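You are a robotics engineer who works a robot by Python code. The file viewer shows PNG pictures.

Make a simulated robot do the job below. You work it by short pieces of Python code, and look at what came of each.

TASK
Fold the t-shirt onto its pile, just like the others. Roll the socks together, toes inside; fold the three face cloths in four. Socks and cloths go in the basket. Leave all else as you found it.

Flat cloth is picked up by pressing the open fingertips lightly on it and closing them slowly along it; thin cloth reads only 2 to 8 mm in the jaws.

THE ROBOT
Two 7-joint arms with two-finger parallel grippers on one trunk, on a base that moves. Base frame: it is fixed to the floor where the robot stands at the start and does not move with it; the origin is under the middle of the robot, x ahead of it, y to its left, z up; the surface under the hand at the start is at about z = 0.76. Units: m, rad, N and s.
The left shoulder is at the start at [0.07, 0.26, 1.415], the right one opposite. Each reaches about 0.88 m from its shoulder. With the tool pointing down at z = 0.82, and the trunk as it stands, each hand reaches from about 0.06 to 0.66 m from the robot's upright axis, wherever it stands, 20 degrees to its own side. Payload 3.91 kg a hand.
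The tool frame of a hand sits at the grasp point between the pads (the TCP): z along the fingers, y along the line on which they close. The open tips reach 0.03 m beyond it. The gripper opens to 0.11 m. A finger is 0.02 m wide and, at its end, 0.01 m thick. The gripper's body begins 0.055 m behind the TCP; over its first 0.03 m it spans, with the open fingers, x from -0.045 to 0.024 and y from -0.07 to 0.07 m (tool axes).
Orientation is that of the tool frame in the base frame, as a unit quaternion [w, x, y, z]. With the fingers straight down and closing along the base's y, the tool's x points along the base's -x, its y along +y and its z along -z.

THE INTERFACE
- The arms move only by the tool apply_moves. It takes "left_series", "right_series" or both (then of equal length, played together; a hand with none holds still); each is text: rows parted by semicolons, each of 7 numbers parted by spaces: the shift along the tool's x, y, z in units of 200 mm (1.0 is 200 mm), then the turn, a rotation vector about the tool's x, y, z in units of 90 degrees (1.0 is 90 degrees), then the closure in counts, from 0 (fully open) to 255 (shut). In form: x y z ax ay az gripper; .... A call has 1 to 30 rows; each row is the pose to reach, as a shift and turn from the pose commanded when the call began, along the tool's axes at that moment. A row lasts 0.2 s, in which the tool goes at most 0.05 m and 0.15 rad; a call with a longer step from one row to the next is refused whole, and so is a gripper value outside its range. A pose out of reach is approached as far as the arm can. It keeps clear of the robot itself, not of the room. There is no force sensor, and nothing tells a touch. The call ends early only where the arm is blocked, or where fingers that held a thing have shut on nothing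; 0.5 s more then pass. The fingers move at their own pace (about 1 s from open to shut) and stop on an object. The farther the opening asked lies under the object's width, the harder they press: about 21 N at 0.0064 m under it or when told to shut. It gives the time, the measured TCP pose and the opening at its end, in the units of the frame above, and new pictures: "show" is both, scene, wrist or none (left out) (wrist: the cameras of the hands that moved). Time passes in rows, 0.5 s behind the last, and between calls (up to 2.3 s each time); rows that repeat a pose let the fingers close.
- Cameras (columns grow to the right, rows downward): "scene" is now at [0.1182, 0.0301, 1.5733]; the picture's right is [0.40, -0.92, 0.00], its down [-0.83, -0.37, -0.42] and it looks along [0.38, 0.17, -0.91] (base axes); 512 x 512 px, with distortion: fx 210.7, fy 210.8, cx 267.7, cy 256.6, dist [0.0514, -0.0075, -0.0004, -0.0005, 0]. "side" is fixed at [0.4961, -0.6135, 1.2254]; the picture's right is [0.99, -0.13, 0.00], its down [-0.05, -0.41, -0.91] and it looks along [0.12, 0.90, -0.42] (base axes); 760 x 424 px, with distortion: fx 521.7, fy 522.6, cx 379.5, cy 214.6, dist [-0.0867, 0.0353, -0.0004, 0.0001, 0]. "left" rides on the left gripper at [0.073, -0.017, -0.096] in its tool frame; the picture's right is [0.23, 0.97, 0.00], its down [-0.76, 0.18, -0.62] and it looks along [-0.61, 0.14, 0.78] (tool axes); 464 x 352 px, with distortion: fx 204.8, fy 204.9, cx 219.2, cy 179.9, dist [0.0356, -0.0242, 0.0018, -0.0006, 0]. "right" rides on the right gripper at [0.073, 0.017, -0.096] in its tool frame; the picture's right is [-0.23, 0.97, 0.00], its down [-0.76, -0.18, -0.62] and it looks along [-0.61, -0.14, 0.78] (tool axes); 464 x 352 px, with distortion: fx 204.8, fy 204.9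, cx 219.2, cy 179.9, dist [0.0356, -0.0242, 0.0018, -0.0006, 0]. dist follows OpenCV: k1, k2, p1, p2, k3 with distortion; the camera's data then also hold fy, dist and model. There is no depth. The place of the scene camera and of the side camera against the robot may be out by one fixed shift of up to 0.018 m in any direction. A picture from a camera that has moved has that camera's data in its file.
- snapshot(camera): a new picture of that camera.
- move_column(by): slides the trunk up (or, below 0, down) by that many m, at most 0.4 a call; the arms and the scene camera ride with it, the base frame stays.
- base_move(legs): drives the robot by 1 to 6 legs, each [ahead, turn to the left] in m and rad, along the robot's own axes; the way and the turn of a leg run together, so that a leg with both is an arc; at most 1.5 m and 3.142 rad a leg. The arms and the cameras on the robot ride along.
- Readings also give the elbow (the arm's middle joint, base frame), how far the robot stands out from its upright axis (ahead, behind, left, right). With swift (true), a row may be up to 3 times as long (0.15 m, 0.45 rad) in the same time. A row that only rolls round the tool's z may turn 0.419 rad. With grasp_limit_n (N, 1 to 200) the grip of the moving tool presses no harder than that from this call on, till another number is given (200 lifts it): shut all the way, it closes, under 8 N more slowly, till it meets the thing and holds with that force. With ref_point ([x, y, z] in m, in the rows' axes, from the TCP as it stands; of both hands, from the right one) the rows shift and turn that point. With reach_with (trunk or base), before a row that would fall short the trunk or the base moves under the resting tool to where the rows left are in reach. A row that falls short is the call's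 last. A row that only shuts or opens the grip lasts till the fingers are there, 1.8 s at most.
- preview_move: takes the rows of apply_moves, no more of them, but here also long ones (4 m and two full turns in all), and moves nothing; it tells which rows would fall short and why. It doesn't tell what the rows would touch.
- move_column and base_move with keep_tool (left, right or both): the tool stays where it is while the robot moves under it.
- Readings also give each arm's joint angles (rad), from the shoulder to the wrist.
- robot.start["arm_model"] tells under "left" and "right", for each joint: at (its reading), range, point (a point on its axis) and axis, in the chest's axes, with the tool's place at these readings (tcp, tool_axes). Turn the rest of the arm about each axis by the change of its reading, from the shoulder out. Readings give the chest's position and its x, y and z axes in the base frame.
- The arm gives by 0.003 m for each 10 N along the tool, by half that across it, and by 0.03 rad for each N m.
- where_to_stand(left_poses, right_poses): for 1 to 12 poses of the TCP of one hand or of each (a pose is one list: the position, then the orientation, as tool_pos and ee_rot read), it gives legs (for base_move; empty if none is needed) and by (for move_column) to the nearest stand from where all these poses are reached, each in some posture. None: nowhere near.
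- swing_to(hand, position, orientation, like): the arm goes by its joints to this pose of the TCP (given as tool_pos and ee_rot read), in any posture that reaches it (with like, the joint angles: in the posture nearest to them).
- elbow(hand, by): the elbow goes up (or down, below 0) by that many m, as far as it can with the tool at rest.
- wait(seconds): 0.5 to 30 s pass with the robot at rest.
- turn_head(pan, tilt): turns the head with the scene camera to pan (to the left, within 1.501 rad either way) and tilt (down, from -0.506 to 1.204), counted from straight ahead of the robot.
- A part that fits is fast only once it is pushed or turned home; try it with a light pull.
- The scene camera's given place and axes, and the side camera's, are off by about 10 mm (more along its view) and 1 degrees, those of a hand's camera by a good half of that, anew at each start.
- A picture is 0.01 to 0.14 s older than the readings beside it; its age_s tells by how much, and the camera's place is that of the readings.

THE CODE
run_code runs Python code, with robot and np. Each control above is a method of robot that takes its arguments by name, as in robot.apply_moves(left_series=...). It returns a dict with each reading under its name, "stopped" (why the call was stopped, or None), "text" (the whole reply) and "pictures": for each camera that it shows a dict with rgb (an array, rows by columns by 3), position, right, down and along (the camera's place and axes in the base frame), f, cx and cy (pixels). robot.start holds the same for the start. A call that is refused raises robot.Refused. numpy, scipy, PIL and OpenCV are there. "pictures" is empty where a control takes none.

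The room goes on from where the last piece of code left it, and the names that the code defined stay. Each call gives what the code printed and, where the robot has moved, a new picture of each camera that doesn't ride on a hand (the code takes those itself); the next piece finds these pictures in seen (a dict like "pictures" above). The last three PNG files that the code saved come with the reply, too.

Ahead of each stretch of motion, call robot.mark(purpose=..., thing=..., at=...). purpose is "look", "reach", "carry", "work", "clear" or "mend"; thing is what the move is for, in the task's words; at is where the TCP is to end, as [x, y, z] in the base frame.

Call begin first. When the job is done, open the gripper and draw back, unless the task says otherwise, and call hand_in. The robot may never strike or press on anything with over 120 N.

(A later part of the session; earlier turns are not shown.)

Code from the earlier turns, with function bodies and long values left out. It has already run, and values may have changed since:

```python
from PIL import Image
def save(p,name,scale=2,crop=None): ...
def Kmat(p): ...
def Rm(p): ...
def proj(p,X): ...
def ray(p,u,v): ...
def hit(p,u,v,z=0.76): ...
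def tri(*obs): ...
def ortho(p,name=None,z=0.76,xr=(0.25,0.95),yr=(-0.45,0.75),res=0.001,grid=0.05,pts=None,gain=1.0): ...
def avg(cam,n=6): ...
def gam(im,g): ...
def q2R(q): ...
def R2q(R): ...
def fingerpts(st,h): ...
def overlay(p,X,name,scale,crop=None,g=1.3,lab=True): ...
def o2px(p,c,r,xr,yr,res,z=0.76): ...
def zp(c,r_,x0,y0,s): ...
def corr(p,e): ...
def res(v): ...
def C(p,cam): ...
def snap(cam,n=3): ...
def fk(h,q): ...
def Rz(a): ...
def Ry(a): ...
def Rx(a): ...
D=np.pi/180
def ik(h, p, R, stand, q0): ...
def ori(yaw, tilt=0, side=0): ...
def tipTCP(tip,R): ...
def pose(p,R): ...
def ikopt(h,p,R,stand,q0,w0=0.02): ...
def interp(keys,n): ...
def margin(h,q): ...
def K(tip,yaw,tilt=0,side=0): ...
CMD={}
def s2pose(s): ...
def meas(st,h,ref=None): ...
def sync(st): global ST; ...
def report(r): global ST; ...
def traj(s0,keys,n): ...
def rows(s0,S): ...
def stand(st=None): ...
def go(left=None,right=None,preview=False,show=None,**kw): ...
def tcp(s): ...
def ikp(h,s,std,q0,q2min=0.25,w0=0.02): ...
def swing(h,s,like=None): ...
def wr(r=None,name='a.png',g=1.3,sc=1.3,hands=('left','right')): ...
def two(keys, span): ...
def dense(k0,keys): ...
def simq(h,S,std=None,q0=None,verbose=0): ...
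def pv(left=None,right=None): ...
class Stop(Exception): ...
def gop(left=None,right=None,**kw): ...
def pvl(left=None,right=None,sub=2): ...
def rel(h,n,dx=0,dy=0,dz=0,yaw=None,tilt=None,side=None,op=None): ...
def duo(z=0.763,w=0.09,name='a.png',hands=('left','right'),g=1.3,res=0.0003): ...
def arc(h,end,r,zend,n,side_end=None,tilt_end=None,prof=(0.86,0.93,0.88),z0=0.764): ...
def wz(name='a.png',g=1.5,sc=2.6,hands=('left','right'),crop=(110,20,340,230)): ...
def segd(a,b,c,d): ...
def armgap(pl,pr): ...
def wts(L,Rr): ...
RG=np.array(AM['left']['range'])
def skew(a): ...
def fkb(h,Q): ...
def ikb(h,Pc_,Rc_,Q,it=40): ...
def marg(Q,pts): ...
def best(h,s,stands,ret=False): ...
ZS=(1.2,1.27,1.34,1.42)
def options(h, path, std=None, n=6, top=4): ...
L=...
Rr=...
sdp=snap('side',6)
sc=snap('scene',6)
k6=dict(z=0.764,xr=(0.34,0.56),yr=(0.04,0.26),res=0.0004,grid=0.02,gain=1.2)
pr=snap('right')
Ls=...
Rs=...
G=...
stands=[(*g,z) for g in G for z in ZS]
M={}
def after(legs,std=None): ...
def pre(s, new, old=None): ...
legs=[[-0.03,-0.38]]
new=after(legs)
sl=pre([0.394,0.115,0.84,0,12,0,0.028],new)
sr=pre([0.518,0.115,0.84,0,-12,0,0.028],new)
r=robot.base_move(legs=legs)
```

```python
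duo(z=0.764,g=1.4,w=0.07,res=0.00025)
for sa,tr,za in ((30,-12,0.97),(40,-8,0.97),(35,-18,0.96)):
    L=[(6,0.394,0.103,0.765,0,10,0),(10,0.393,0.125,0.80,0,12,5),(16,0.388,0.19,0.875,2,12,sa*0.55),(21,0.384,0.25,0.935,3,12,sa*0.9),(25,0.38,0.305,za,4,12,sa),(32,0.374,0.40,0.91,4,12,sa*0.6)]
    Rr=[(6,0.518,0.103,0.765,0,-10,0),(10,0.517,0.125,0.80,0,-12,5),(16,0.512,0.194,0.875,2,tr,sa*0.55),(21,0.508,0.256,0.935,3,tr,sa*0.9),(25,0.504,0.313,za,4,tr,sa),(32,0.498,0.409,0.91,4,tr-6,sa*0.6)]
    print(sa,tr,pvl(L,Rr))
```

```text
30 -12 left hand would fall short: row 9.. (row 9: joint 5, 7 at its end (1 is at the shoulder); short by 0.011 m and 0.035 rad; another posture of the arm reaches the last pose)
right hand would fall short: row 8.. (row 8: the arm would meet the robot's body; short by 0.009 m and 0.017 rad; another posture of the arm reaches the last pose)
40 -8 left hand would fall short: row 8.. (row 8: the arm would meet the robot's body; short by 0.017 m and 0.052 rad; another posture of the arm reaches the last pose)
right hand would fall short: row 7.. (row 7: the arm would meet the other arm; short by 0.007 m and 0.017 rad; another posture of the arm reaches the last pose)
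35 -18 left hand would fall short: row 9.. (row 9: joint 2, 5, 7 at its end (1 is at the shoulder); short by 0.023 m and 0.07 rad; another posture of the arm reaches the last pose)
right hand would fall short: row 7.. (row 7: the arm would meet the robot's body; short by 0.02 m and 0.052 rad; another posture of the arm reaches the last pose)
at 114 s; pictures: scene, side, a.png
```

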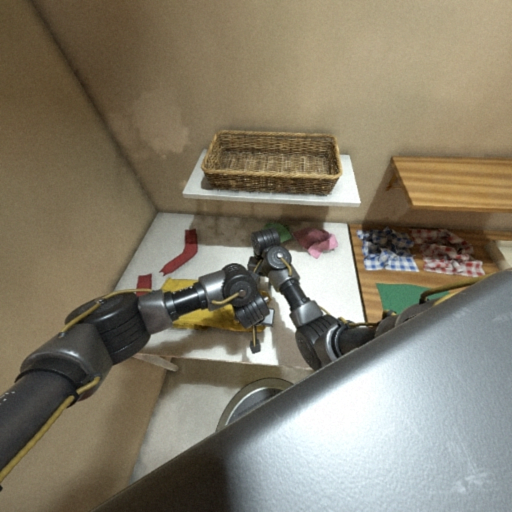

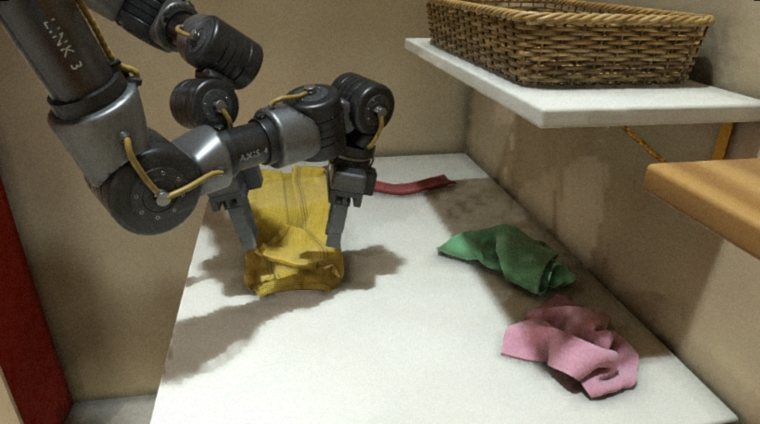

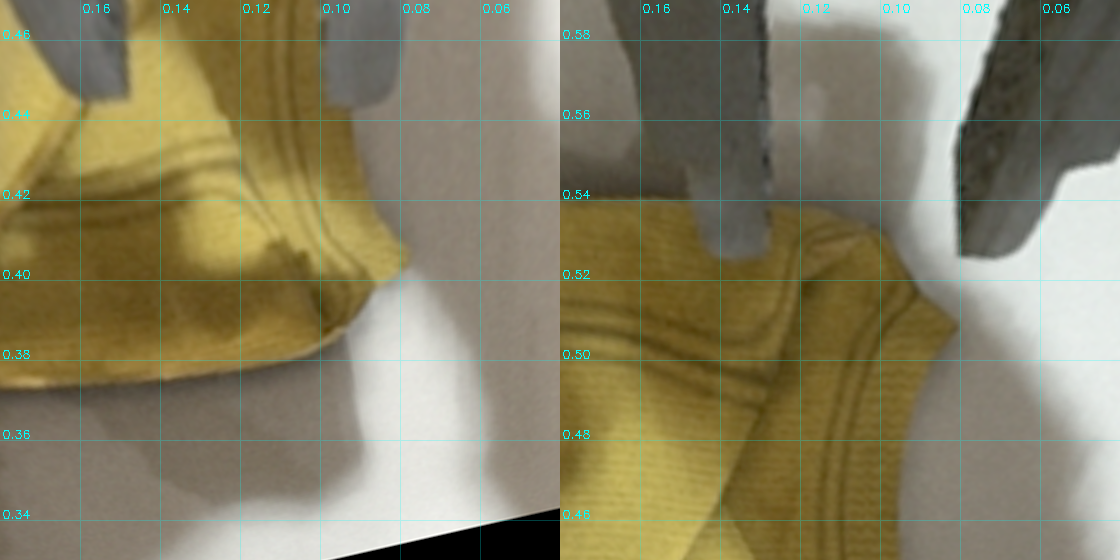

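```python
sa,tr,za=30,-12,0.97
L=[(6,0.394,0.103,0.765,0,10,0),(10,0.393,0.125,0.80,0,12,5),(16,0.388,0.19,0.875,2,12,sa*0.55),(21,0.384,0.25,0.935,3,12,sa*0.9),(25,0.38,0.305,za,4,12,sa),(32,0.374,0.40,0.91,4,12,sa*0.6)]
Rr=[(6,0.518,0.103,0.765,0,-10,0),(10,0.517,0.125,0.80,0,-12,5),(16,0.512,0.194,0.875,2,tr,sa*0.55),(21,0.508,0.256,0.935,3,tr,sa*0.9),(25,0.504,0.313,za,4,tr,sa),(32,0.498,0.409,0.91,4,tr-6,sa*0.6)]
Q=simq('left',traj(CMD['left'],L,32),verbose=4);Q=simq('right',traj(CMD['right'],Rr,32),verbose=4)
```

```text
l 4 [ 0.87 -0.26 -1.79  1.15 -1.07 -0.72  2.24] 0.0 elb [0.23 0.31 1.14] wr [0.35 0.1  1.  ]
l 8 [ 0.86 -0.26 -1.8   1.15 -1.08 -0.75  2.25] 0.0 elb [0.23 0.31 1.14] wr [0.35 0.1  0.99]
l 12 [ 0.92 -0.25 -1.74  1.27 -1.37 -0.86  2.5 ] 0.0 elb [0.24 0.32 1.15] wr [0.35 0.11 1.04]
l 16 [ 1.22 -0.35 -2.02  1.44 -1.44 -0.56  2.94] 0.0 elb [0.29 0.32 1.24] wr [0.35 0.13 1.08]
l 20 [ 1.4  -0.38 -2.13  1.47 -1.45 -0.37  2.98] 0.026 elb [0.31 0.31 1.3 ] wr [0.37 0.15 1.11]
l 24 [ 1.54 -0.32 -2.15  1.56 -1.45 -0.27  2.98] 0.037 elb [0.31 0.34 1.35] wr [0.38 0.2  1.15]
l 28 [ 1.5  -0.1  -2.11  1.71 -1.45 -0.44  2.98] 0.008 elb [0.28 0.42 1.33] wr [0.35 0.26 1.14]
l 32 [ 1.45  0.1  -2.13  1.7  -1.22 -0.52  2.72] 0.0 elb [0.24 0.48 1.31] wr [0.34 0.33 1.11]
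r 4 [ 0.22 -0.1   0.01  1.4   0.03 -1.76  0.59] 0.0 elb [ 0.3  -0.07  1.01] wr [0.56 0.1  1.  ]
r 8 [ 0.22 -0.12  0.05  1.39  0.02 -1.74  0.57] 0.0 elb [ 0.3  -0.07  1.01] wr [0.56 0.1  0.99]
r 12 [ 0.24 -0.2   0.13  1.5   0.03 -1.82  0.52] 0.0 elb [ 0.29 -0.04  1.02] wr [0.56 0.11 1.04]
r 16 [ 0.29 -0.3   0.18  1.58  0.04 -1.87  0.48] 0.0 elb [ 0.28 -0.    1.04] wr [0.56 0.13 1.08]
r 20 [ 0.34 -0.38  0.16  1.63  0.24 -1.89  0.33] 0.0 elb [0.28 0.03 1.05] wr [0.55 0.15 1.12]
r 24 [ 0.44 -0.38 -0.01  1.55  0.61 -1.89  0.17] 0.0 elb [0.3  0.05 1.07] wr [0.55 0.19 1.15]
r 28 [ 0.71 -0.38 -0.21  1.06  1.45 -1.88 -0.42] 0.019 elb [0.36 0.1  1.13] wr [0.55 0.26 1.15]
r 32 [ 0.83 -0.38  0.2   0.63 -0.44 -1.48  1.17] 0.0 elb [0.39 0.1  1.16] wr [0.57 0.35 1.11]
at 114 s; pictures: none, as the robot has not moved
```

```python
def marg(Q,pts):
    m=np.minimum(Q-RG[:,0],RG[:,1]-Q);m[:,3]=np.minimum(m[:,3],Q[:,3]-0.25)
    body=Q[:,1]-(-0.15-0.1*np.maximum(Q[:,0],0))
    fr=np.where(np.abs(pts[:,4:7,1])<0.24,(pts[:,4:7,0]-0.19)*4,1).min(1)
    return np.minimum(np.minimum(m.min(1),body*1.5),fr)
def pathL(t0,t,sa): return [[0.394,0.103,0.765,0,t0,0],[0.388,0.19,0.875,2,(t0+t)/2,sa*0.55],[0.38,0.305,0.965,4,t,sa],[0.374,0.40,0.91,4,t,sa*0.6]]
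def pathR(t0,t,sa,fl=0):
    P_=np.array([[0.518,0.103,0.765,0,t0,0],[0.512,0.194,0.875,2,(t0+t)/2,sa*0.55],[0.504,0.313,0.965,4,t,sa],[0.498,0.409,0.91,4,t,sa*0.6]],float)
    if fl: P_[:,3]+=180;P_[:,4:6]*=-1
    return list(P_)
for cz in (1.375,1.425):
    std=(*stand()[:3],cz);print('chest',cz)
    for t,sa in ((15,0),(25,0),(25,10),(35,10)):
        print(' L',t,sa,end=' ');options('left',pathL(12,t,sa),std,top=1)
    for t,sa,fl in ((-10,0,0),(-10,15,0),(0,15,0),(-10,0,1),(-10,15,1),(10,15,1)):
        print(' R',t,sa,fl,end=' ');options('right',pathR(-10,t,sa,fl),std,top=1)
```

```text
chest 1.375
 L 15 0 left -0.02 [ 0.22 -0.18 -1.05  1.28 -0.04 -1.35  0.49] -> [ 0.19 -0.15 -0.14  1.81 -0.1  -1.78 -0.29] elb [0.07 0.24 1.02]
 L 25 0 left -0.09 [ 0.22 -0.18 -1.05  1.28 -0.04 -1.35  0.49] -> [ 0.09 -0.22 -0.04  1.9  -0.09 -1.61 -0.43] elb [0.07 0.24 1.02]
 L 25 10 left 0.04 [ 0.35 -0.15 -1.11  1.23 -0.57 -1.3   1.08] -> [ 0.12 -0.13 -0.04  1.89 -0.76 -1.58  0.27] elb [0.1  0.27 1.03]
 L 35 10 left 0.06 [ 0.46 -0.16 -1.22  1.18 -0.81 -1.21  1.42] -> [ 0.26  0.33 -0.5   1.93 -0.97 -1.22  1.1 ] elb [0.13 0.29 1.05]
 R -10 0 0 right -0.23 [ 0.22 -0.09 -0.04  1.35  0.22 -1.71  0.45] -> [ 1.12 -0.4  -0.05  0.08 -0.01 -1.34  0.98] elb [ 0.31 -0.08  1.01]
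 R -10 15 0 right -0.18 [ 1.27  0.29 -2.36  1.31 -0.64  0.09 -3.  ] -> [ 1.33 -0.4  -2.54  0.35 -0.69  0.83 -2.9 ] elb [ 0.57 -0.04  1.24]
 R 0 15 0 right -0.08 [ 1.27  0.29 -2.36  1.31 -0.64  0.09 -3.  ] -> [ 1.41 -0.34 -2.32  0.63 -0.82  0.41 -2.94] elb [ 0.57 -0.04  1.24]
 R -10 0 1 right -0.24 [ 0.22 -0.11  0.1   1.35 -0.27 -1.71 -2.33] -> [ 1.12 -0.4  -0.05  0.08 -0.01 -1.34 -2.16] elb [ 0.3  -0.07  1.01]
 R -10 15 1 right -0.15 [ 1.3   0.25 -2.45  1.32 -0.56  0.12  0.2 ] -> [ 1.36 -0.39 -2.54  0.41 -0.65  0.81  0.29] elb [ 0.57 -0.03  1.25]
 R 10 15 1 right 0.0 [ 0.8   0.4  -1.25  1.13 -1.29 -0.45 -0.42] -> [ 1.18 -0.26 -1.38  0.58 -1.16 -0.56 -0.4 ] elb [ 0.52 -0.11  1.13]
chest 1.425
 L 15 0 left -0.07 [ 0.28 -0.19 -1.11  1.06 -0.15 -1.17  0.66] -> [ 0.17 -0.16 -0.03  1.68 -0.46 -1.63 -0.04] elb [0.09 0.24 1.08]
 L 25 0 left -0.03 [ 0.29 -0.19 -1.12  1.06 -0.18 -1.17  0.7 ] -> [ 0.09 -0.17  0.05  1.75 -0.58 -1.45 -0.02] elb [0.09 0.24 1.08]
 L 25 10 left 0.03 [ 0.44 -0.18 -1.3   1.01 -0.52 -1.08  1.19] -> [ 0.23  0.16 -0.35  1.73 -0.97 -1.34  0.86] elb [0.13 0.27 1.1 ]
 L 35 10 left 0.03 [ 0.44 -0.18 -1.3   1.01 -0.52 -1.08  1.19] -> [ 0.54  0.56 -1.15  1.82 -0.48 -1.03  1.23] elb [0.13 0.27 1.1 ]
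 R -10 0 0 right -0.24 [ 0.34  0.04  0.01  0.99 -0.96 -1.41  1.52] -> [ 0.88 -0.4  -0.14  0.43  0.01 -1.46  0.95] elb [ 0.37 -0.09  1.08]
 R -10 15 0 right -0.2 [ 0.67  0.29 -0.98  0.87 -1.21 -0.62  2.37] -> [ 0.99 -0.4   0.    0.18 -0.03 -1.19  0.92] elb [ 0.48 -0.1   1.14]
 R 0 15 0 right -0.16 [ 0.67  0.29 -0.98  0.87 -1.21 -0.62  2.37] -> [ 1.06 -0.36 -0.61  0.12 -0.71 -0.89  1.79] elb [ 0.48 -0.1   1.14]
 R -10 0 1 right -0.23 [ 0.6   0.26 -0.76  0.85 -1.24 -0.78 -0.89] -> [ 1.07 -0.4  -0.07  0.03  0.   -1.25 -2.18] elb [ 0.46 -0.1   1.13]
 R -10 15 1 right -0.2 [ 0.72  0.31 -1.14  0.89 -1.18 -0.5  -0.68] -> [ 0.99 -0.4   0.    0.18 -0.03 -1.19 -2.22] elb [ 0.49 -0.1   1.16]
 R 10 15 1 right -0.04 [ 0.4   0.1  -0.13  0.92 -1.12 -1.29 -1.38] -> [ 0.85 -0.26 -0.73  0.63 -0.69 -1.14 -1.22] elb [ 0.4  -0.1   1.09]
at 114 s; pictures: none, as the robot has not moved
```

```python
r=robot.move_column(by=0.05,keep_tool='both');sync(r);report(r)
def short(t): 
    import re
    return ' | '.join(re.sub(r'; (another|the last).*','',re.sub(r'hand would fall short: row [\d.]+ \(','',x)) for x in t.split('\n'))
for tl,tr,sl_,sr_ in ((12,-12,0,0),(20,-6,0,0),(20,-6,-5,-5),(25,-2,0,0),(25,-2,5,5),(30,3,0,5),(20,-6,-10,0)):
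    L=[(6,0.394,0.103,0.765,0,10,0),(10,0.393,0.125,0.80,0,12,0),(20,0.387,0.23,0.89,2,tl,sl_)]
    Rr=[(6,0.518,0.103,0.765,0,-10,0),(10,0.517,0.125,0.80,0,-10,0),(20,0.511,0.235,0.89,2,tr,sr_)]
    print(tl,tr,sl_,sr_,short(pv(L,Rr)))
```

```text
t 115.2 stopped: None base [0.0291, 0.0062, 0.606] chest z 1.4246
  left tip [ 0.3952  0.1127  0.8393 -0.3615 11.9336  0.1529  0.0279] err mm [0. 0. 0.] q [ 0.88 -0.22 -1.78  1.22 -1.09 -0.75  2.27] elb [0.23, 0.325, 1.19]
  right tip [  0.5191   0.1122   0.839   -0.3617 -12.0475  -0.1533   0.029 ] err mm [0. 0. 0.] q [ 0.24 -0.11  0.02  1.39  0.02 -1.8   0.6 ] elb [0.309, -0.065, 1.067]
12 -12 0 0 left row 5: the arm would meet the robot's body; short by 0.007 m and 0.0 rad
20 -6 0 0 left row 5: the arm would meet the robot's body; short by 0.007 m and 0.0 rad
20 -6 -5 -5 left row 5: the arm would meet the robot's body; short by 0.007 m and 0.0 rad
25 -2 0 0 left row 5: the arm would meet the robot's body; short by 0.007 m and 0.0 rad
25 -2 5 5 left row 5: the arm would meet the robot's body; short by 0.007 m and 0.0 rad
30 3 0 5 left row 5: the arm would meet the robot's body; short by 0.007 m and 0.0 rad
20 -6 -10 0 left row 5: the arm would meet the robot's body; short by 0.007 m and 0.0 rad
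at 115 s; pictures: scene, side
```

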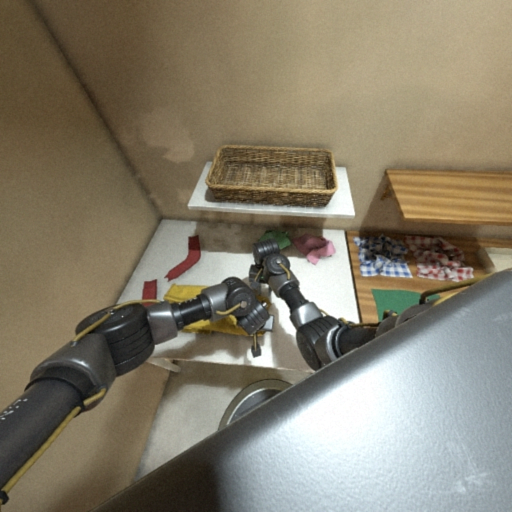

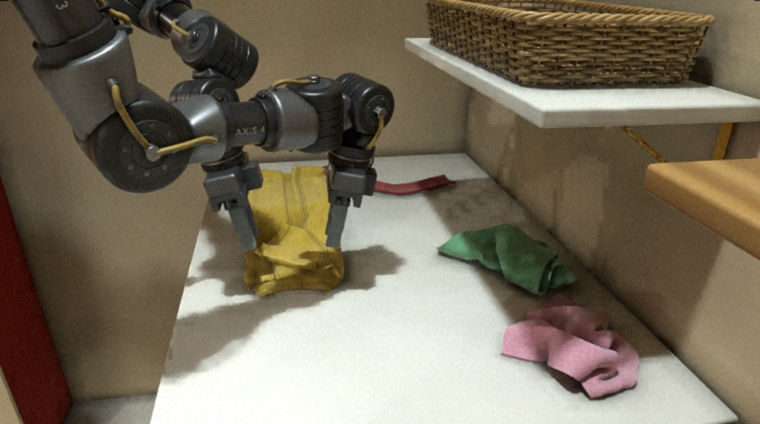

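```python
for tl0,tl,tr,sl_,sr_ in ((14,14,-12,4,0),(14,20,-6,4,0),(17,20,-6,4,0),(17,25,-2,5,5),(14,20,-6,10,-5)):
    L=[(6,0.399,0.095,0.764,0,tl0,4),(10,0.397,0.118,0.80,0,tl0,4),(20,0.389,0.23,0.89,2,tl,sl_)]
    Rr=[(6,0.517,0.098,0.764,0,-10,4),(10,0.516,0.121,0.80,0,-10,2),(20,0.507,0.237,0.89,2,tr,sr_)]
    print(tl0,tl,tr,sl_,sr_,short(pv(L,Rr)))
```

```text
14 14 -12 4 0 left row 4: the arm would meet the robot's body; short by 0.012 m and 0.017 rad
14 20 -6 4 0 left row 4: the arm would meet the robot's body; short by 0.012 m and 0.017 rad
17 20 -6 4 0 left row 4: the arm would meet the robot's body; short by 0.004 m and 0.0 rad
17 25 -2 5 5 left row 4: the arm would meet the robot's body; short by 0.004 m and 0.0 rad
14 20 -6 10 -5 left row 4: the arm would meet the robot's body; short by 0.012 m and 0.017 rad
at 115 s; pictures: scene, side
```

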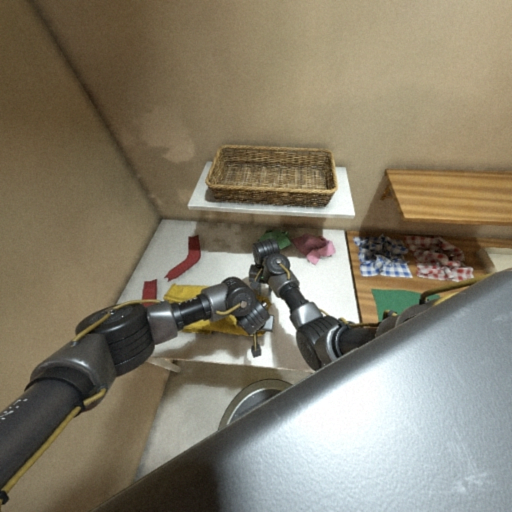

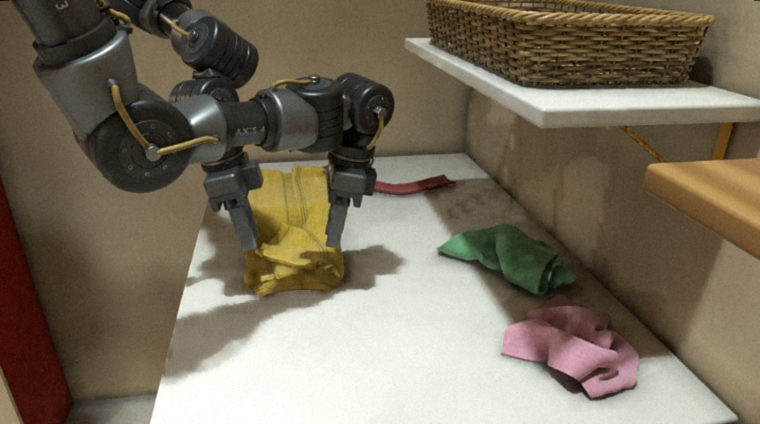

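```python
for tl0,s0,tl,tr,sl_,sr_ in ((20,2,22,-10,0,0),(20,0,22,-6,0,0),(22,2,25,-2,0,0),(22,2,28,0,0,5),(20,2,22,-8,-8,-5)):
    L=[(6,0.399,0.096,0.765,0,tl0,s0),(10,0.397,0.118,0.80,0,tl0,s0),(20,0.389,0.23,0.89,2,tl,sl_)]
    Rr=[(6,0.517,0.098,0.764,0,-10,4),(10,0.516,0.121,0.80,0,-10,2),(20,0.507,0.237,0.89,2,tr,sr_)]
    print(tl0,s0,tl,tr,sl_,sr_,short(pv(L,Rr)))
```

```text
20 2 22 -10 0 0 every row is in reach
20 0 22 -6 0 0 every row is in reach
22 2 25 -2 0 0 every row is in reach
22 2 28 0 0 5 every row is in reach
20 2 22 -8 -8 -5 every row is in reach
at 115 s; pictures: scene, side
```

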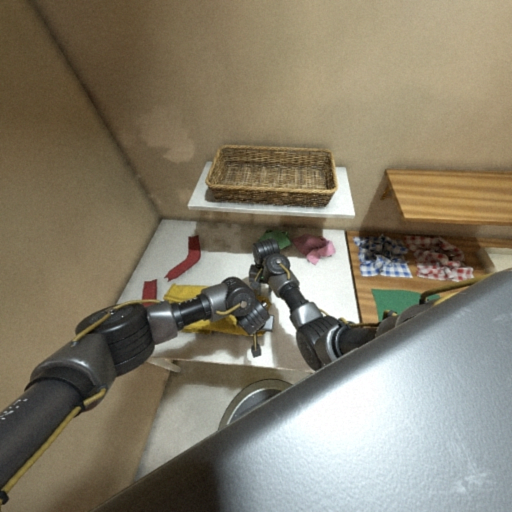

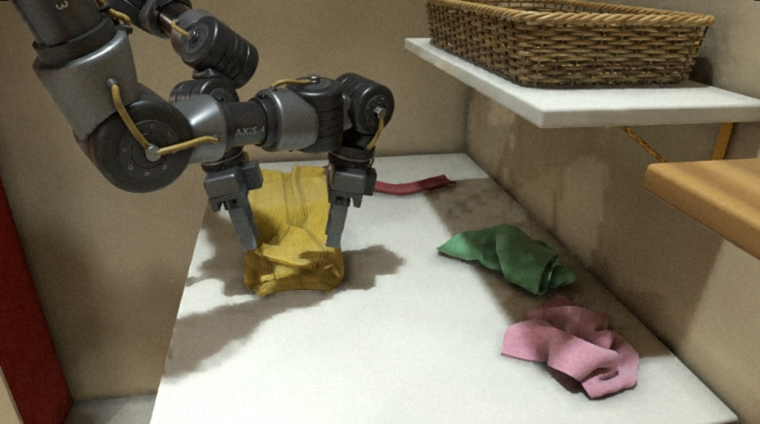

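```python
L=[(6,0.401,0.099,0.773,0,20,2,0.034),(8,0.401,0.099,0.7625)];Rr=[(6,0.517,0.099,0.772,0,-10,4,0.034),(8,0.517,0.099,0.7612)]
r=gop(L,Rr);wz('a.png',crop=(130,70,330,220),sc=3)
robot.mark(purpose="work",thing="the t-shirt",at=[0.49,0.48,0.855])
L=[(4,0.401,0.103,0.7632,None,None,None,0.0),(5,0.401,0.103,0.764)];Rr=[(4,0.517,0.103,0.7615,None,None,None,0.0),(5,0.517,0.103,0.7625)]
r=gop(L,Rr);wz('b.png',crop=(130,70,330,220),sc=3)
```

```text
t 117.2 stopped: None base [0.0291, 0.0062, 0.606] chest z 1.4249
  left tip [ 0.4006  0.0981  0.7656 -0.0432 20.055   2.22    0.0341] err mm [-0.4 -0.9  3.1] q [ 0.78 -0.27 -2.02  1.02 -0.65 -0.78  2.07] elb [0.209, 0.291, 1.16]
  right tip [ 0.5174  0.0994  0.7646  0.1241 -9.7513  4.1506  0.0319] err mm [0.4 0.4 3.4] q [ 0.21 -0.12  0.13  1.2   0.   -1.51  0.51] elb [0.299, -0.071, 1.064]
t 123.6 stopped: None base [0.0291, 0.0062, 0.606] chest z 1.4245
  left tip [ 0.4006  0.1018  0.7667 -0.1252 20.2795  2.0019  0.0027] err mm [-0.4 -1.2  2.7] q [ 0.78 -0.26 -2.02  1.04 -0.64 -0.78  2.07] elb [0.209, 0.296, 1.16]
  right tip [ 0.5178  0.1038  0.7655  0.1383 -9.8649  4.2669  0.0045] err mm [0.8 0.8 3. ] q [ 0.22 -0.13  0.13  1.2   0.   -1.51  0.52] elb [0.3, -0.068, 1.064]
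at 124 s; pictures: scene, side, a.png, b.png
```

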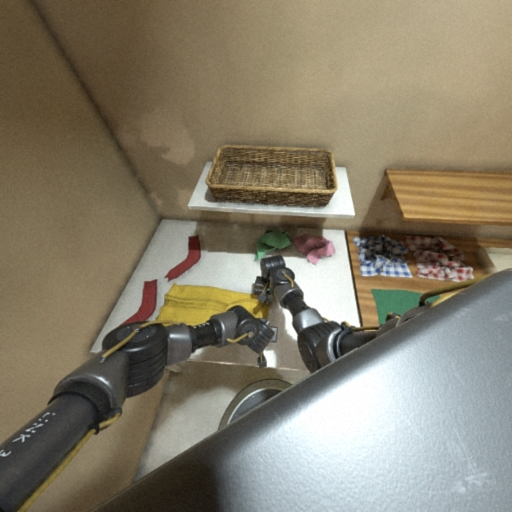

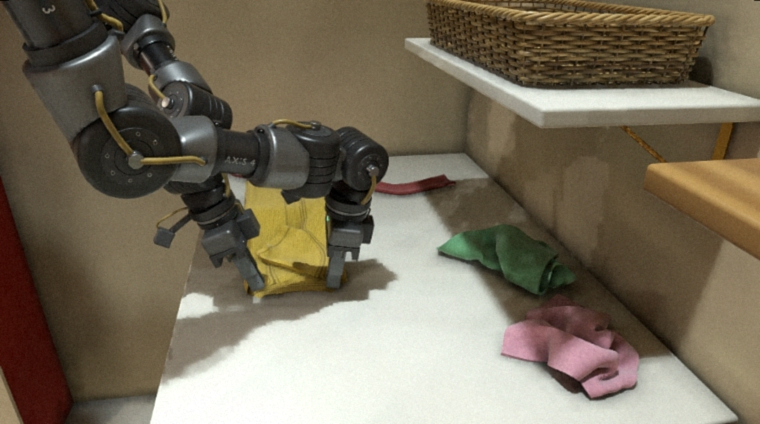

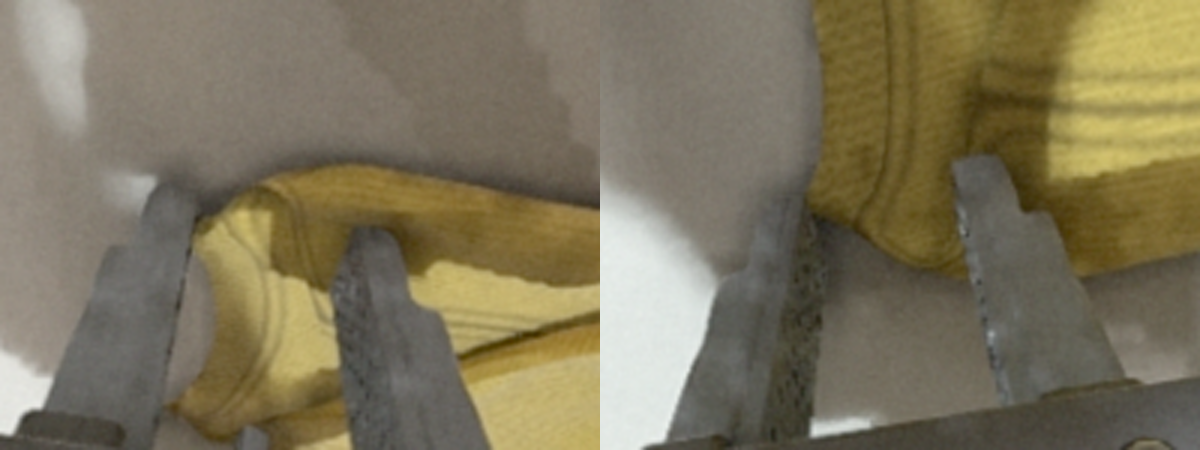

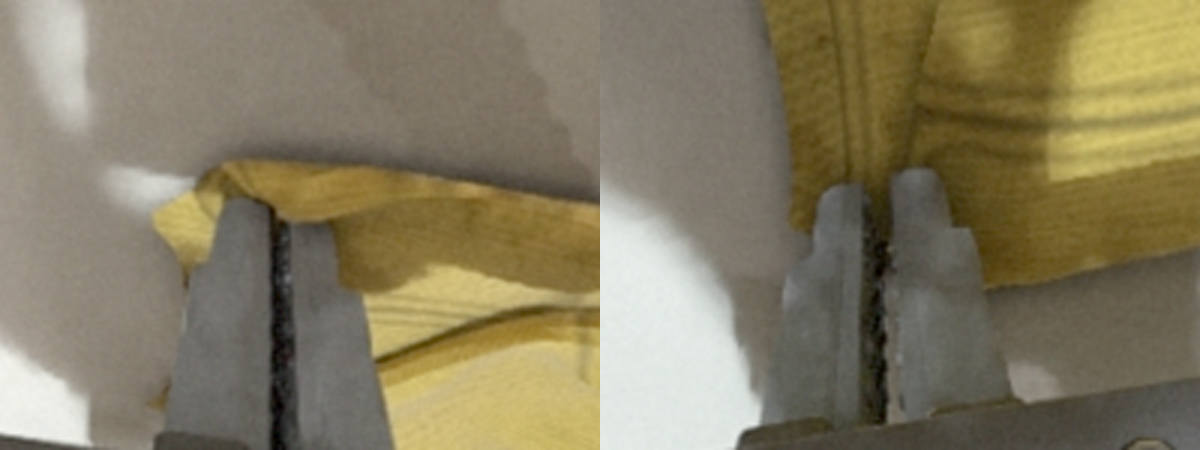

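```python
L=[(6,0.399,0.118,0.805,0,20,2)];Rr=[(6,0.516,0.120,0.805,0,-10,2)]
r=gop(L,Rr);wz('a.png',crop=(110,40,350,220),sc=2.6)
sdp=snap('side',4);save(gam(sdp['rgb'],1.3),'b.png',6,(220,200,380,310))
```

```text
t 125.3 stopped: None base [0.0291, 0.0062, 0.606] chest z 1.4248
  left tip [ 0.399   0.1177  0.8064 -0.0004 20.0359  1.9776  0.0021] err mm [-0.  -0.3  1.4] q [ 0.85 -0.19 -1.93  1.23 -0.8  -0.86  2.17] elb [0.215, 0.33, 1.174]
  right tip [  0.5159   0.1203   0.8057   0.331  -10.0914   2.4449   0.0042] err mm [-0.1  0.3  0.7] q [ 0.23 -0.13  0.04  1.31  0.04 -1.65  0.57] elb [0.301, -0.064, 1.066]
at 125 s; pictures: scene, side, a.png, b.png
```

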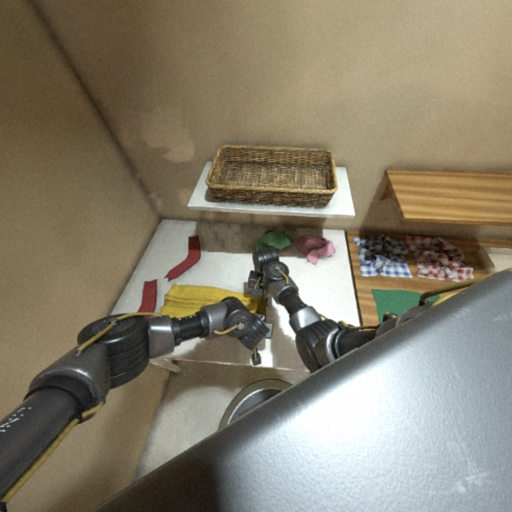

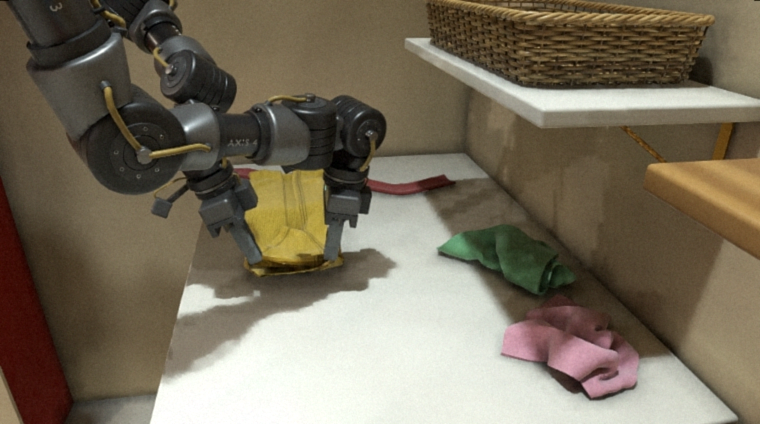

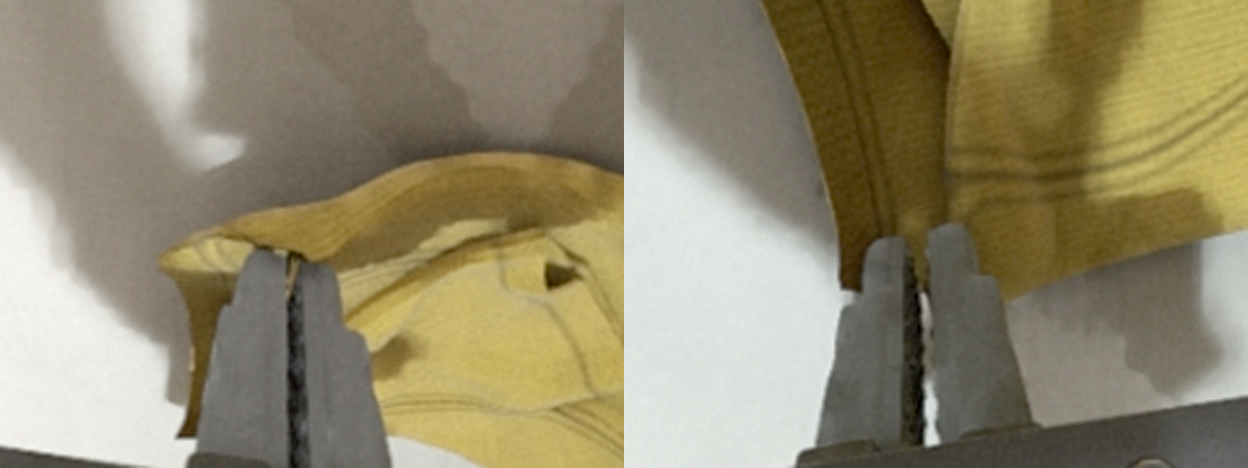

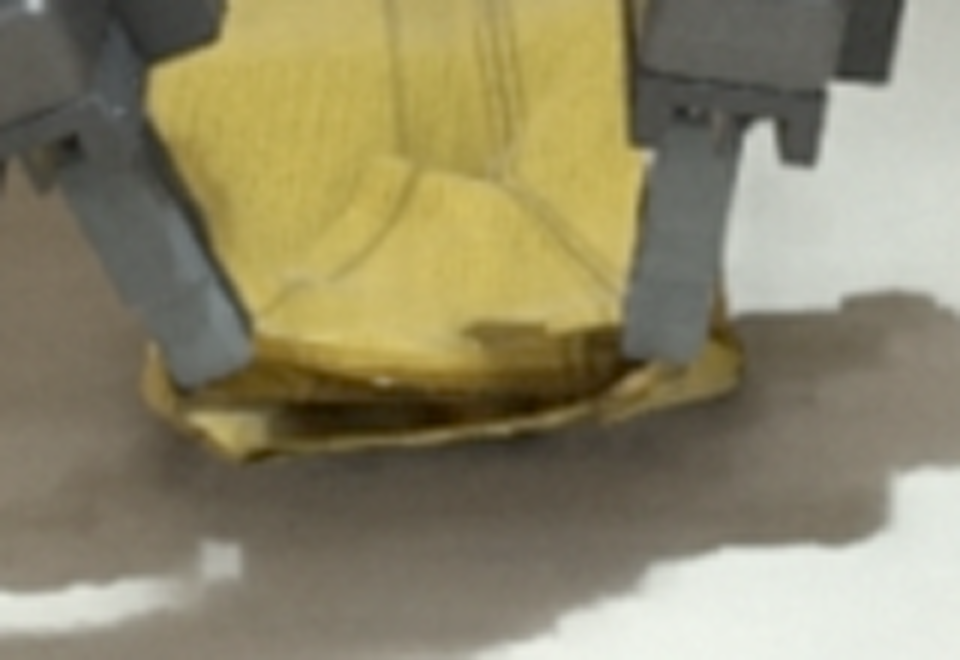

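```python
L=[(6,0.394,0.17,0.86,1,21,-2),(12,0.389,0.235,0.895,2,22,-5)];Rr=[(6,0.512,0.174,0.86,1,-9,-2),(12,0.507,0.241,0.895,2,-8,-5)]
r=gop(L,Rr)
r=robot.base_move(legs=[[0.05,0.28]],keep_tool='both');report(r);print(r['text'][:200]);sync(r)
wz('a.png',crop=(110,20,350,220),sc=2.4)
```

```text
t 128.4 stopped: None base [0.0291, 0.0062, 0.606] chest z 1.4258
  left tip [ 0.3891  0.2349  0.8961  2.0107 21.9547 -4.9433  0.0021] err mm [ 0.1 -0.1  1.1] q [ 1.04  0.19 -1.8   1.7  -0.88 -0.77  2.22] elb [0.18, 0.477, 1.228]
  right tip [ 0.5067  0.2415  0.8955  1.9447 -7.8981 -5.1544  0.0041] err mm [-0.3  0.5  0.5] q [ 0.48 -0.2  -0.3   1.15  0.11 -1.83  0.81] elb [0.35, 0.013, 1.113]
t 131.7 stopped: None base [0.0626, 0.0406, 0.878] chest z 1.425
  left tip [ 0.39    0.2348  0.8959  1.7629 21.8527 -4.8936  0.0021] err mm [ 1.  -0.2  0.9] q [ 1.   -0.08 -1.84  1.59 -0.92 -0.75  2.11] elb [0.153, 0.464, 1.215]
  right tip [ 0.508   0.2403  0.895   2.1834 -7.9063 -5.0229  0.0041] err mm [ 1.  -0.7 -0. ] q [ 0.17 -0.01 -0.14  1.67  0.19 -2.    0.79] elb [0.365, 0.008, 1.058]
t: 131.7
left_tool_pos: [0.3788, 0.237, 0.9236]
left_ee_rot: [0.19, -0.007, 0.981, -0.039]
left_opening: 0.0021
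left_joint angles: [1.0, -0.075, -1.836, 1.587, -0.92, -0.752, 2.108]
left_elbow: [0.153
at 132 s; pictures: scene, side, a.png
```

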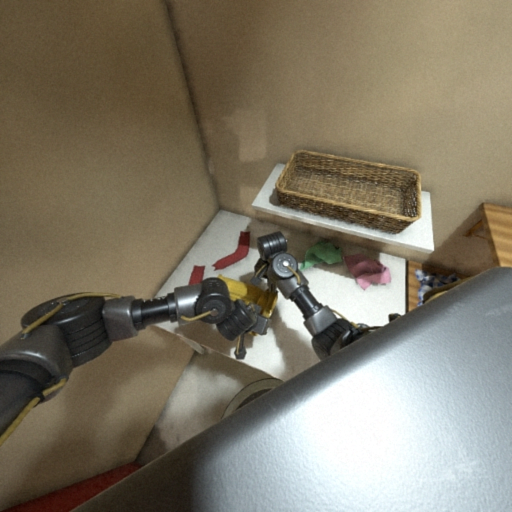

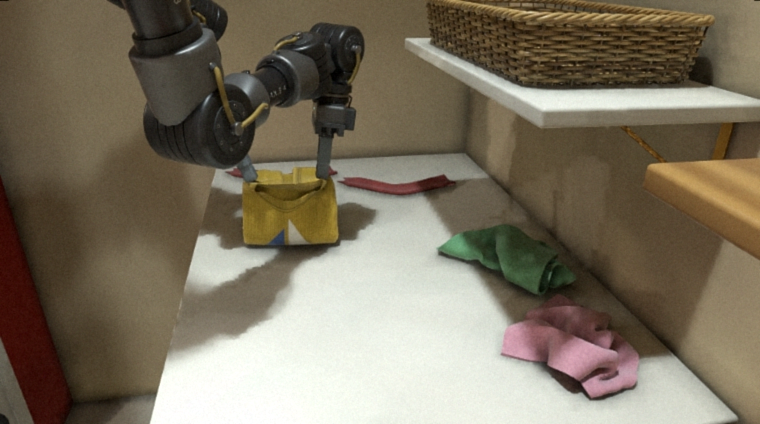

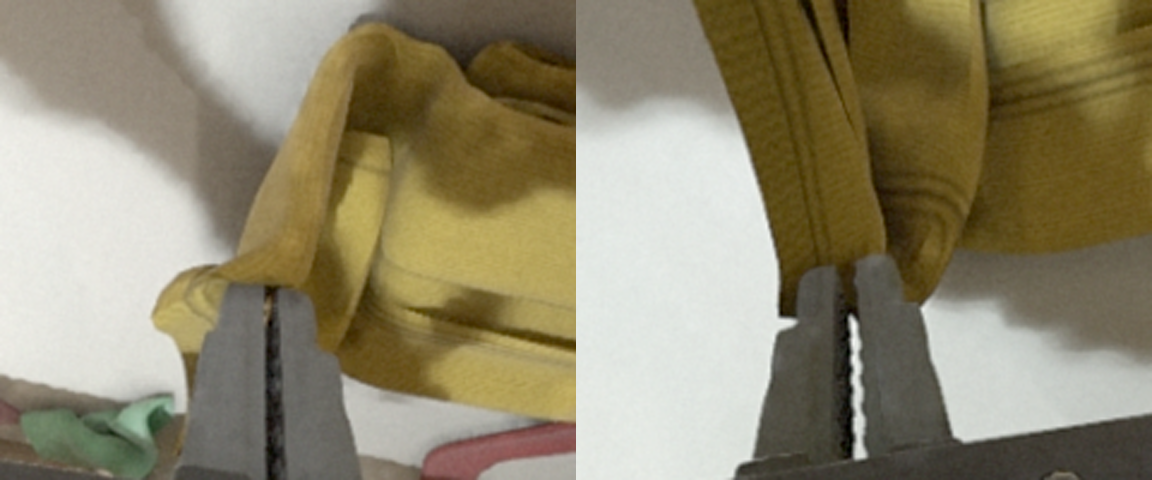

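```python
def half2(za,sa,tra,sre,tre,sle,ye=0.465,ze=0.85):
    L=[(7,0.383,0.305,za,3,22,sa*0.5),(14,0.377,0.39,za-0.04,4,20,(sa*0.5+sle)/2),(21,0.373,ye-0.004,ze,4.5,18,sle)]
    Rr=[(7,0.501,0.312,za,3,tra,sa),(14,0.495,0.398,za-0.04,4,(tra+tre)/2,(sa+sre)/2),(21,0.491,ye+0.005,ze,4.5,tre,sre)]
    return L,Rr
for a in ((0.955,10,-4,0,-8,-10),(0.955,15,0,0,-5,-10),(0.94,5,-4,0,-5,-10),(0.94,10,0,5,0,-10),(0.93,0,-4,0,-8,-10),(0.955,10,5,5,5,-10)):
    print(a,short(pv(*half2(*a))))
```

```text
(0.955, 10, -4, 0, -8, -10) right row 16: the arm would meet the robot's body; short by 0.016 m and 0.017 rad
(0.955, 15, 0, 0, -5, -10) every row is in reach
(0.94, 5, -4, 0, -5, -10) every row is in reach
(0.94, 10, 0, 5, 0, -10) every row is in reach
(0.93, 0, -4, 0, -8, -10) every row is in reach
(0.955, 10, 5, 5, 5, -10) every row is in reach
at 132 s; pictures: scene, side
```

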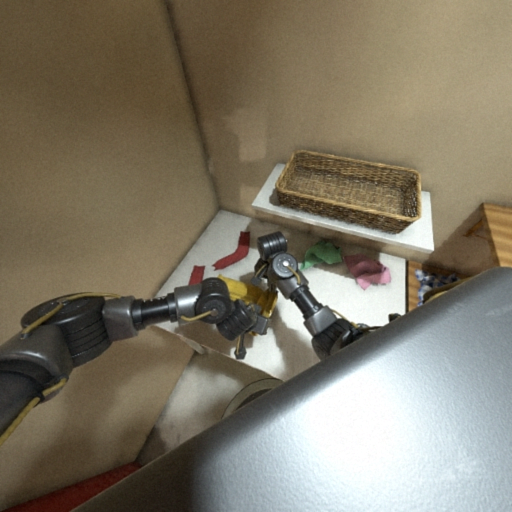

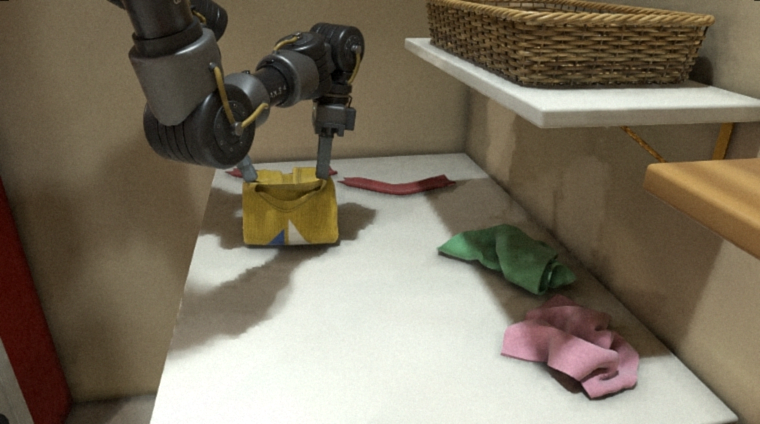

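```python
for a in ((0.972,15,0,0,-5,-10),(0.965,15,0,0,-5,-10),(0.955,15,0,0,-5,-10)):
    L,Rr=half2(*a);t=pv(L,Rr);print(a,short(t))
    if t.startswith('every'): break
r=gop(L,Rr);wz('a.png',crop=(0,0,464,260),sc=1.4)
sdp=snap('side',4);save(gam(sdp['rgb'],1.3),'b.png',6,(220,140,380,250))
```

```text
(0.972, 15, 0, 0, -5, -10) every row is in reach
t 136.6 stopped: None base [0.0626, 0.0406, 0.878] chest z 1.424
  left tip [ 0.3722  0.4609  0.8502  4.6268 18.2215 -9.9319  0.0021] err mm [-0.8 -0.1  0.2] q [ 1.09  0.22 -1.83  1.24 -0.71 -0.2   1.65] elb [0.077, 0.549, 1.242]
  right tip [ 0.4909  0.4699  0.8505  4.3692 -4.9271  0.1881  0.0041] err mm [-0.1 -0.1  0.5] q [ 0.72 -0.28 -0.14  0.57  0.17 -1.37  0.93] elb [0.395, 0.202, 1.173]
at 137 s; pictures: scene, side, a.png, b.png
```

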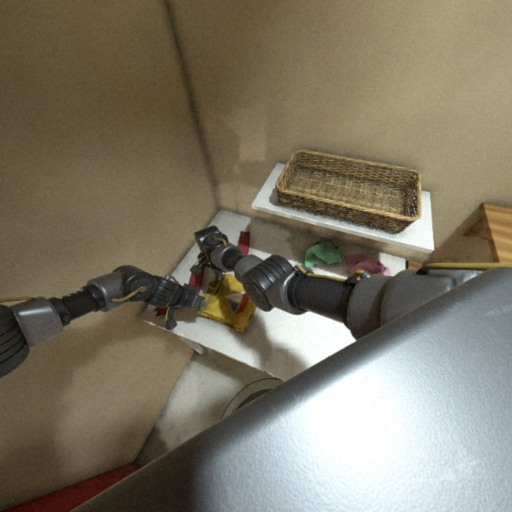

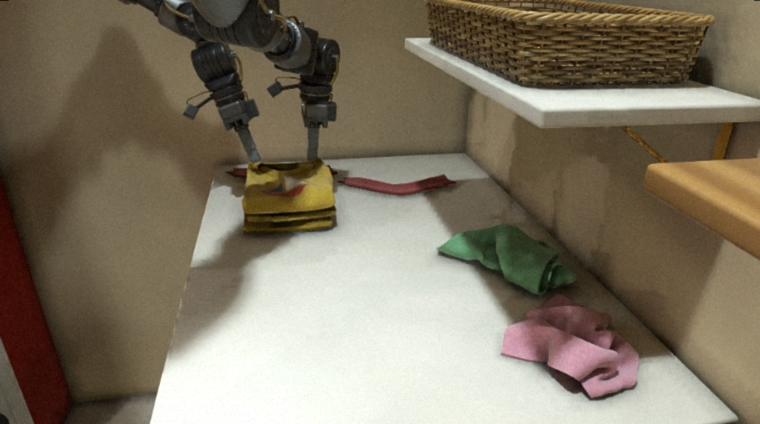

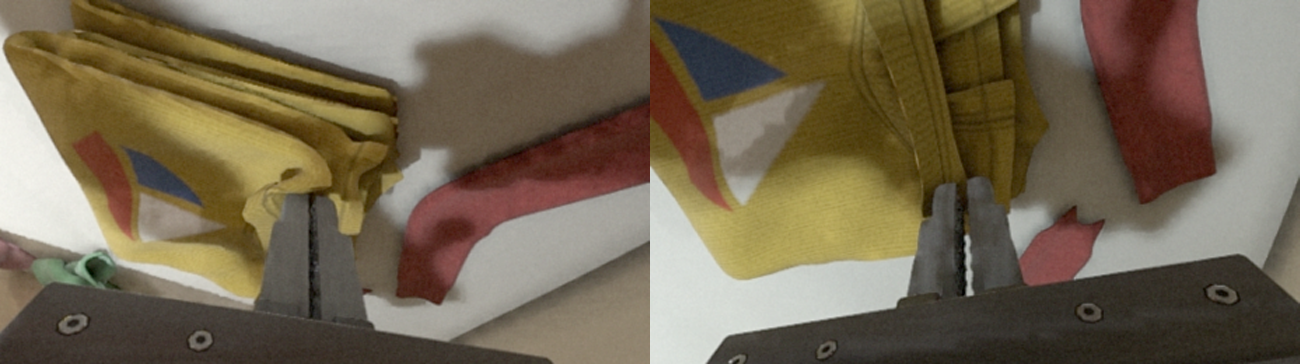

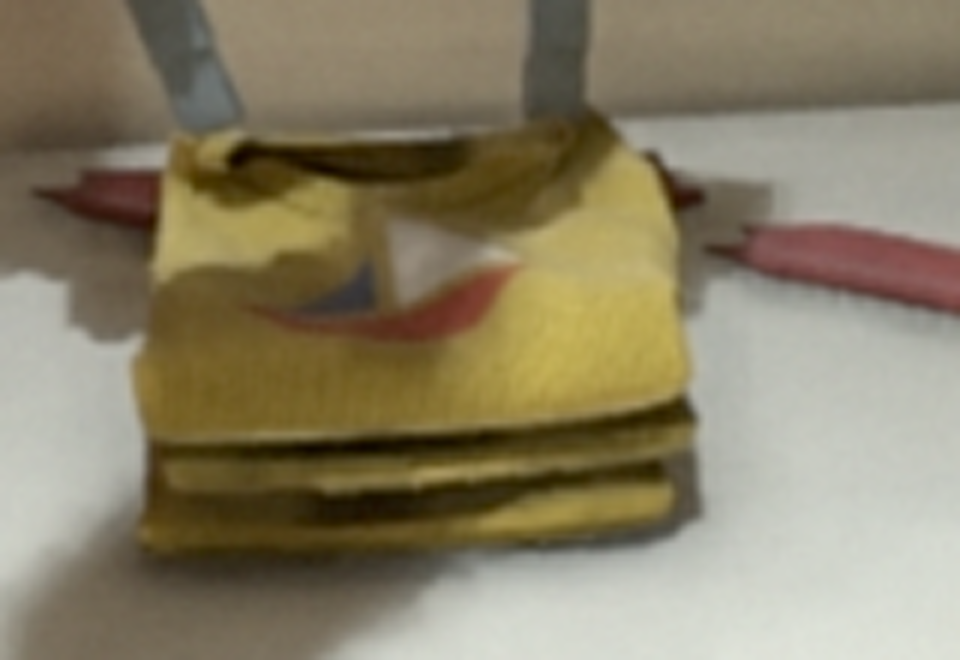

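```python
k7=dict(z=0.812,xr=(0.31,0.57),yr=(0.25,0.56),res=0.0007,grid=0.02,gain=1.4)
Image.fromarray(np.hstack([ortho(snap('left'),**k7),ortho(snap('right'),**k7),ortho(snap('scene'),**k7)])).save('a.png')
```

```text
at 137 s; pictures: a.png
```

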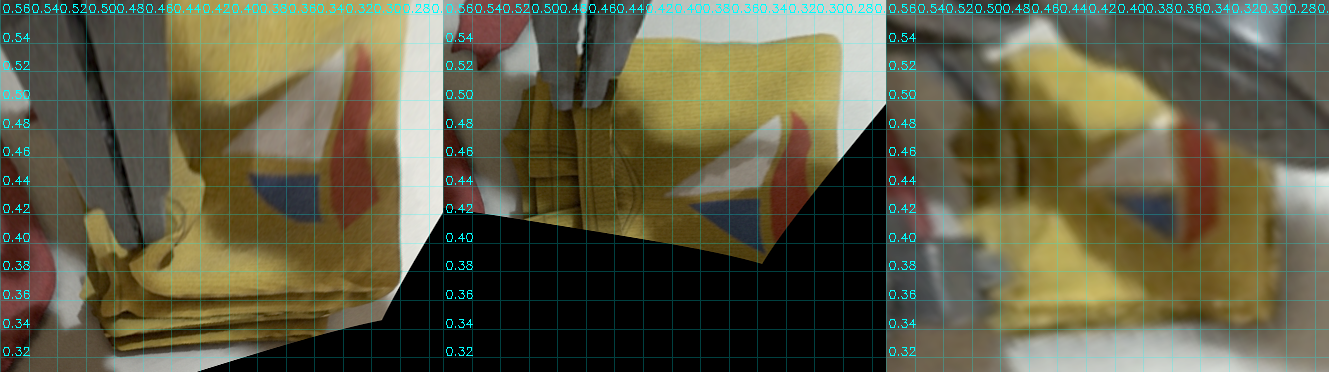

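```python
r=robot.move_column(by=-0.02);sync(r);report(r)
L=[(6,0.371,0.482,0.829,4.5,18,-12),(7,0.371,0.483,0.829),(10,0.371,0.492,0.830,None,None,None,0.024)]
Rr=[(6,0.489,0.491,0.829,4.5,-5,0),(7,0.489,0.492,0.829),(10,0.489,0.498,0.831,None,None,None,0.024)]
print(short(pv(L,Rr)))
r=gop(L,Rr);wz('a.png',crop=(80,20,380,240),sc=2.1)
```

```text
t 137.7 stopped: None base [0.0626, 0.0406, 0.878] chest z 1.4058
  left tip [ 0.3719  0.461   0.8303  4.6268 18.2215 -9.9319  0.0021] err mm [0. 0. 0.] q [ 1.1   0.22 -1.87  1.23 -0.69 -0.18  1.66] elb [0.08, 0.55, 1.226]
  right tip [ 0.4906  0.4697  0.8309  4.3692 -4.9271  0.1881  0.0041] err mm [0. 0. 0.] q [ 0.73 -0.27 -0.15  0.57  0.11 -1.36  0.99] elb [0.398, 0.2, 1.154]
right row 5: the arm is stretched; short by 0.004 m and 0.0 rad
Traceback (most recent call last):
  File "code70", line 6, in <module>
    r=gop(L,Rr);wz('a.png',crop=(80,20,380,240),sc=2.1)
  File "code24", line 13, in gop
    if t!='every row is in reach': raise Stop(t)
                                   ^^^^^^^^^^^^^
Stop: right hand would fall short: row 5.. (row 5: the arm is stretched; short by 0.004 m and 0.0 rad; the last pose is in reach with the trunk moved by -0.15 m)
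at 138 s; pictures: scene, side
```

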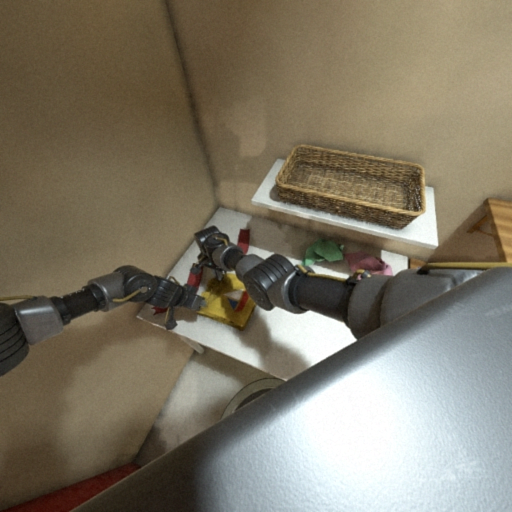

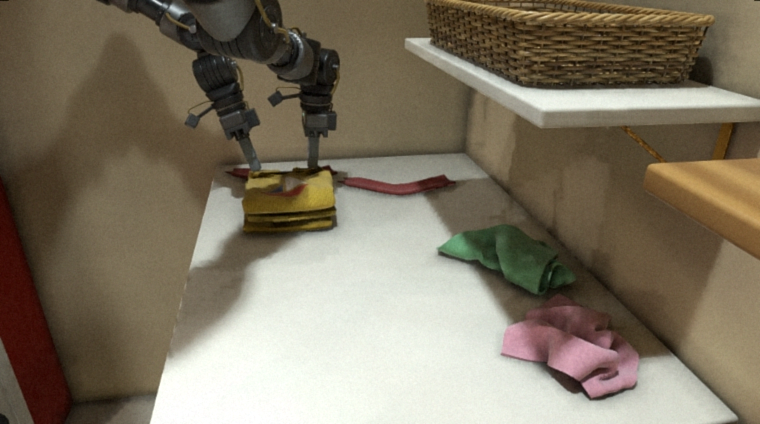

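```python
r=robot.move_column(by=-0.08,keep_tool='both');report(r);sync(r)
r=gop(L,Rr);wz('a.png',crop=(80,20,380,240),sc=2.1)
```

```text
t 139.7 stopped: None base [0.0626, 0.0406, 0.878] chest z 1.3251
  left tip [ 0.3724  0.4613  0.8305  4.6268 18.2215 -9.9319  0.0021] err mm [0.5 0.3 0.2] q [ 1.23  0.29 -1.8   1.47 -0.85 -0.23  1.82] elb [0.072, 0.578, 1.193]
  right tip [ 0.4908  0.4698  0.8307  4.3692 -4.9271  0.1881  0.0041] err mm [ 0.2  0.1 -0.2] q [ 0.66 -0.26 -0.22  0.96  0.17 -1.69  0.97] elb [0.389, 0.184, 1.055]
t 142.1 stopped: None base [0.0626, 0.0406, 0.878] chest z 1.3251
  left tip [  0.3711   0.4914   0.8296   4.4764  17.7111 -12.2114   0.0242] err mm [ 0.1 -0.6 -0.4] q [ 1.23  0.31 -1.79  1.37 -0.84 -0.11  1.72] elb [0.065, 0.583, 1.196]
  right tip [ 0.4892  0.4981  0.8306  4.3645 -5.0459  0.0776  0.0242] err mm [ 0.2  0.1 -0.4] q [ 0.76 -0.3  -0.19  0.75  0.16 -1.59  0.99] elb [0.394, 0.213, 1.087]
at 142 s; pictures: scene, side, a.png
```

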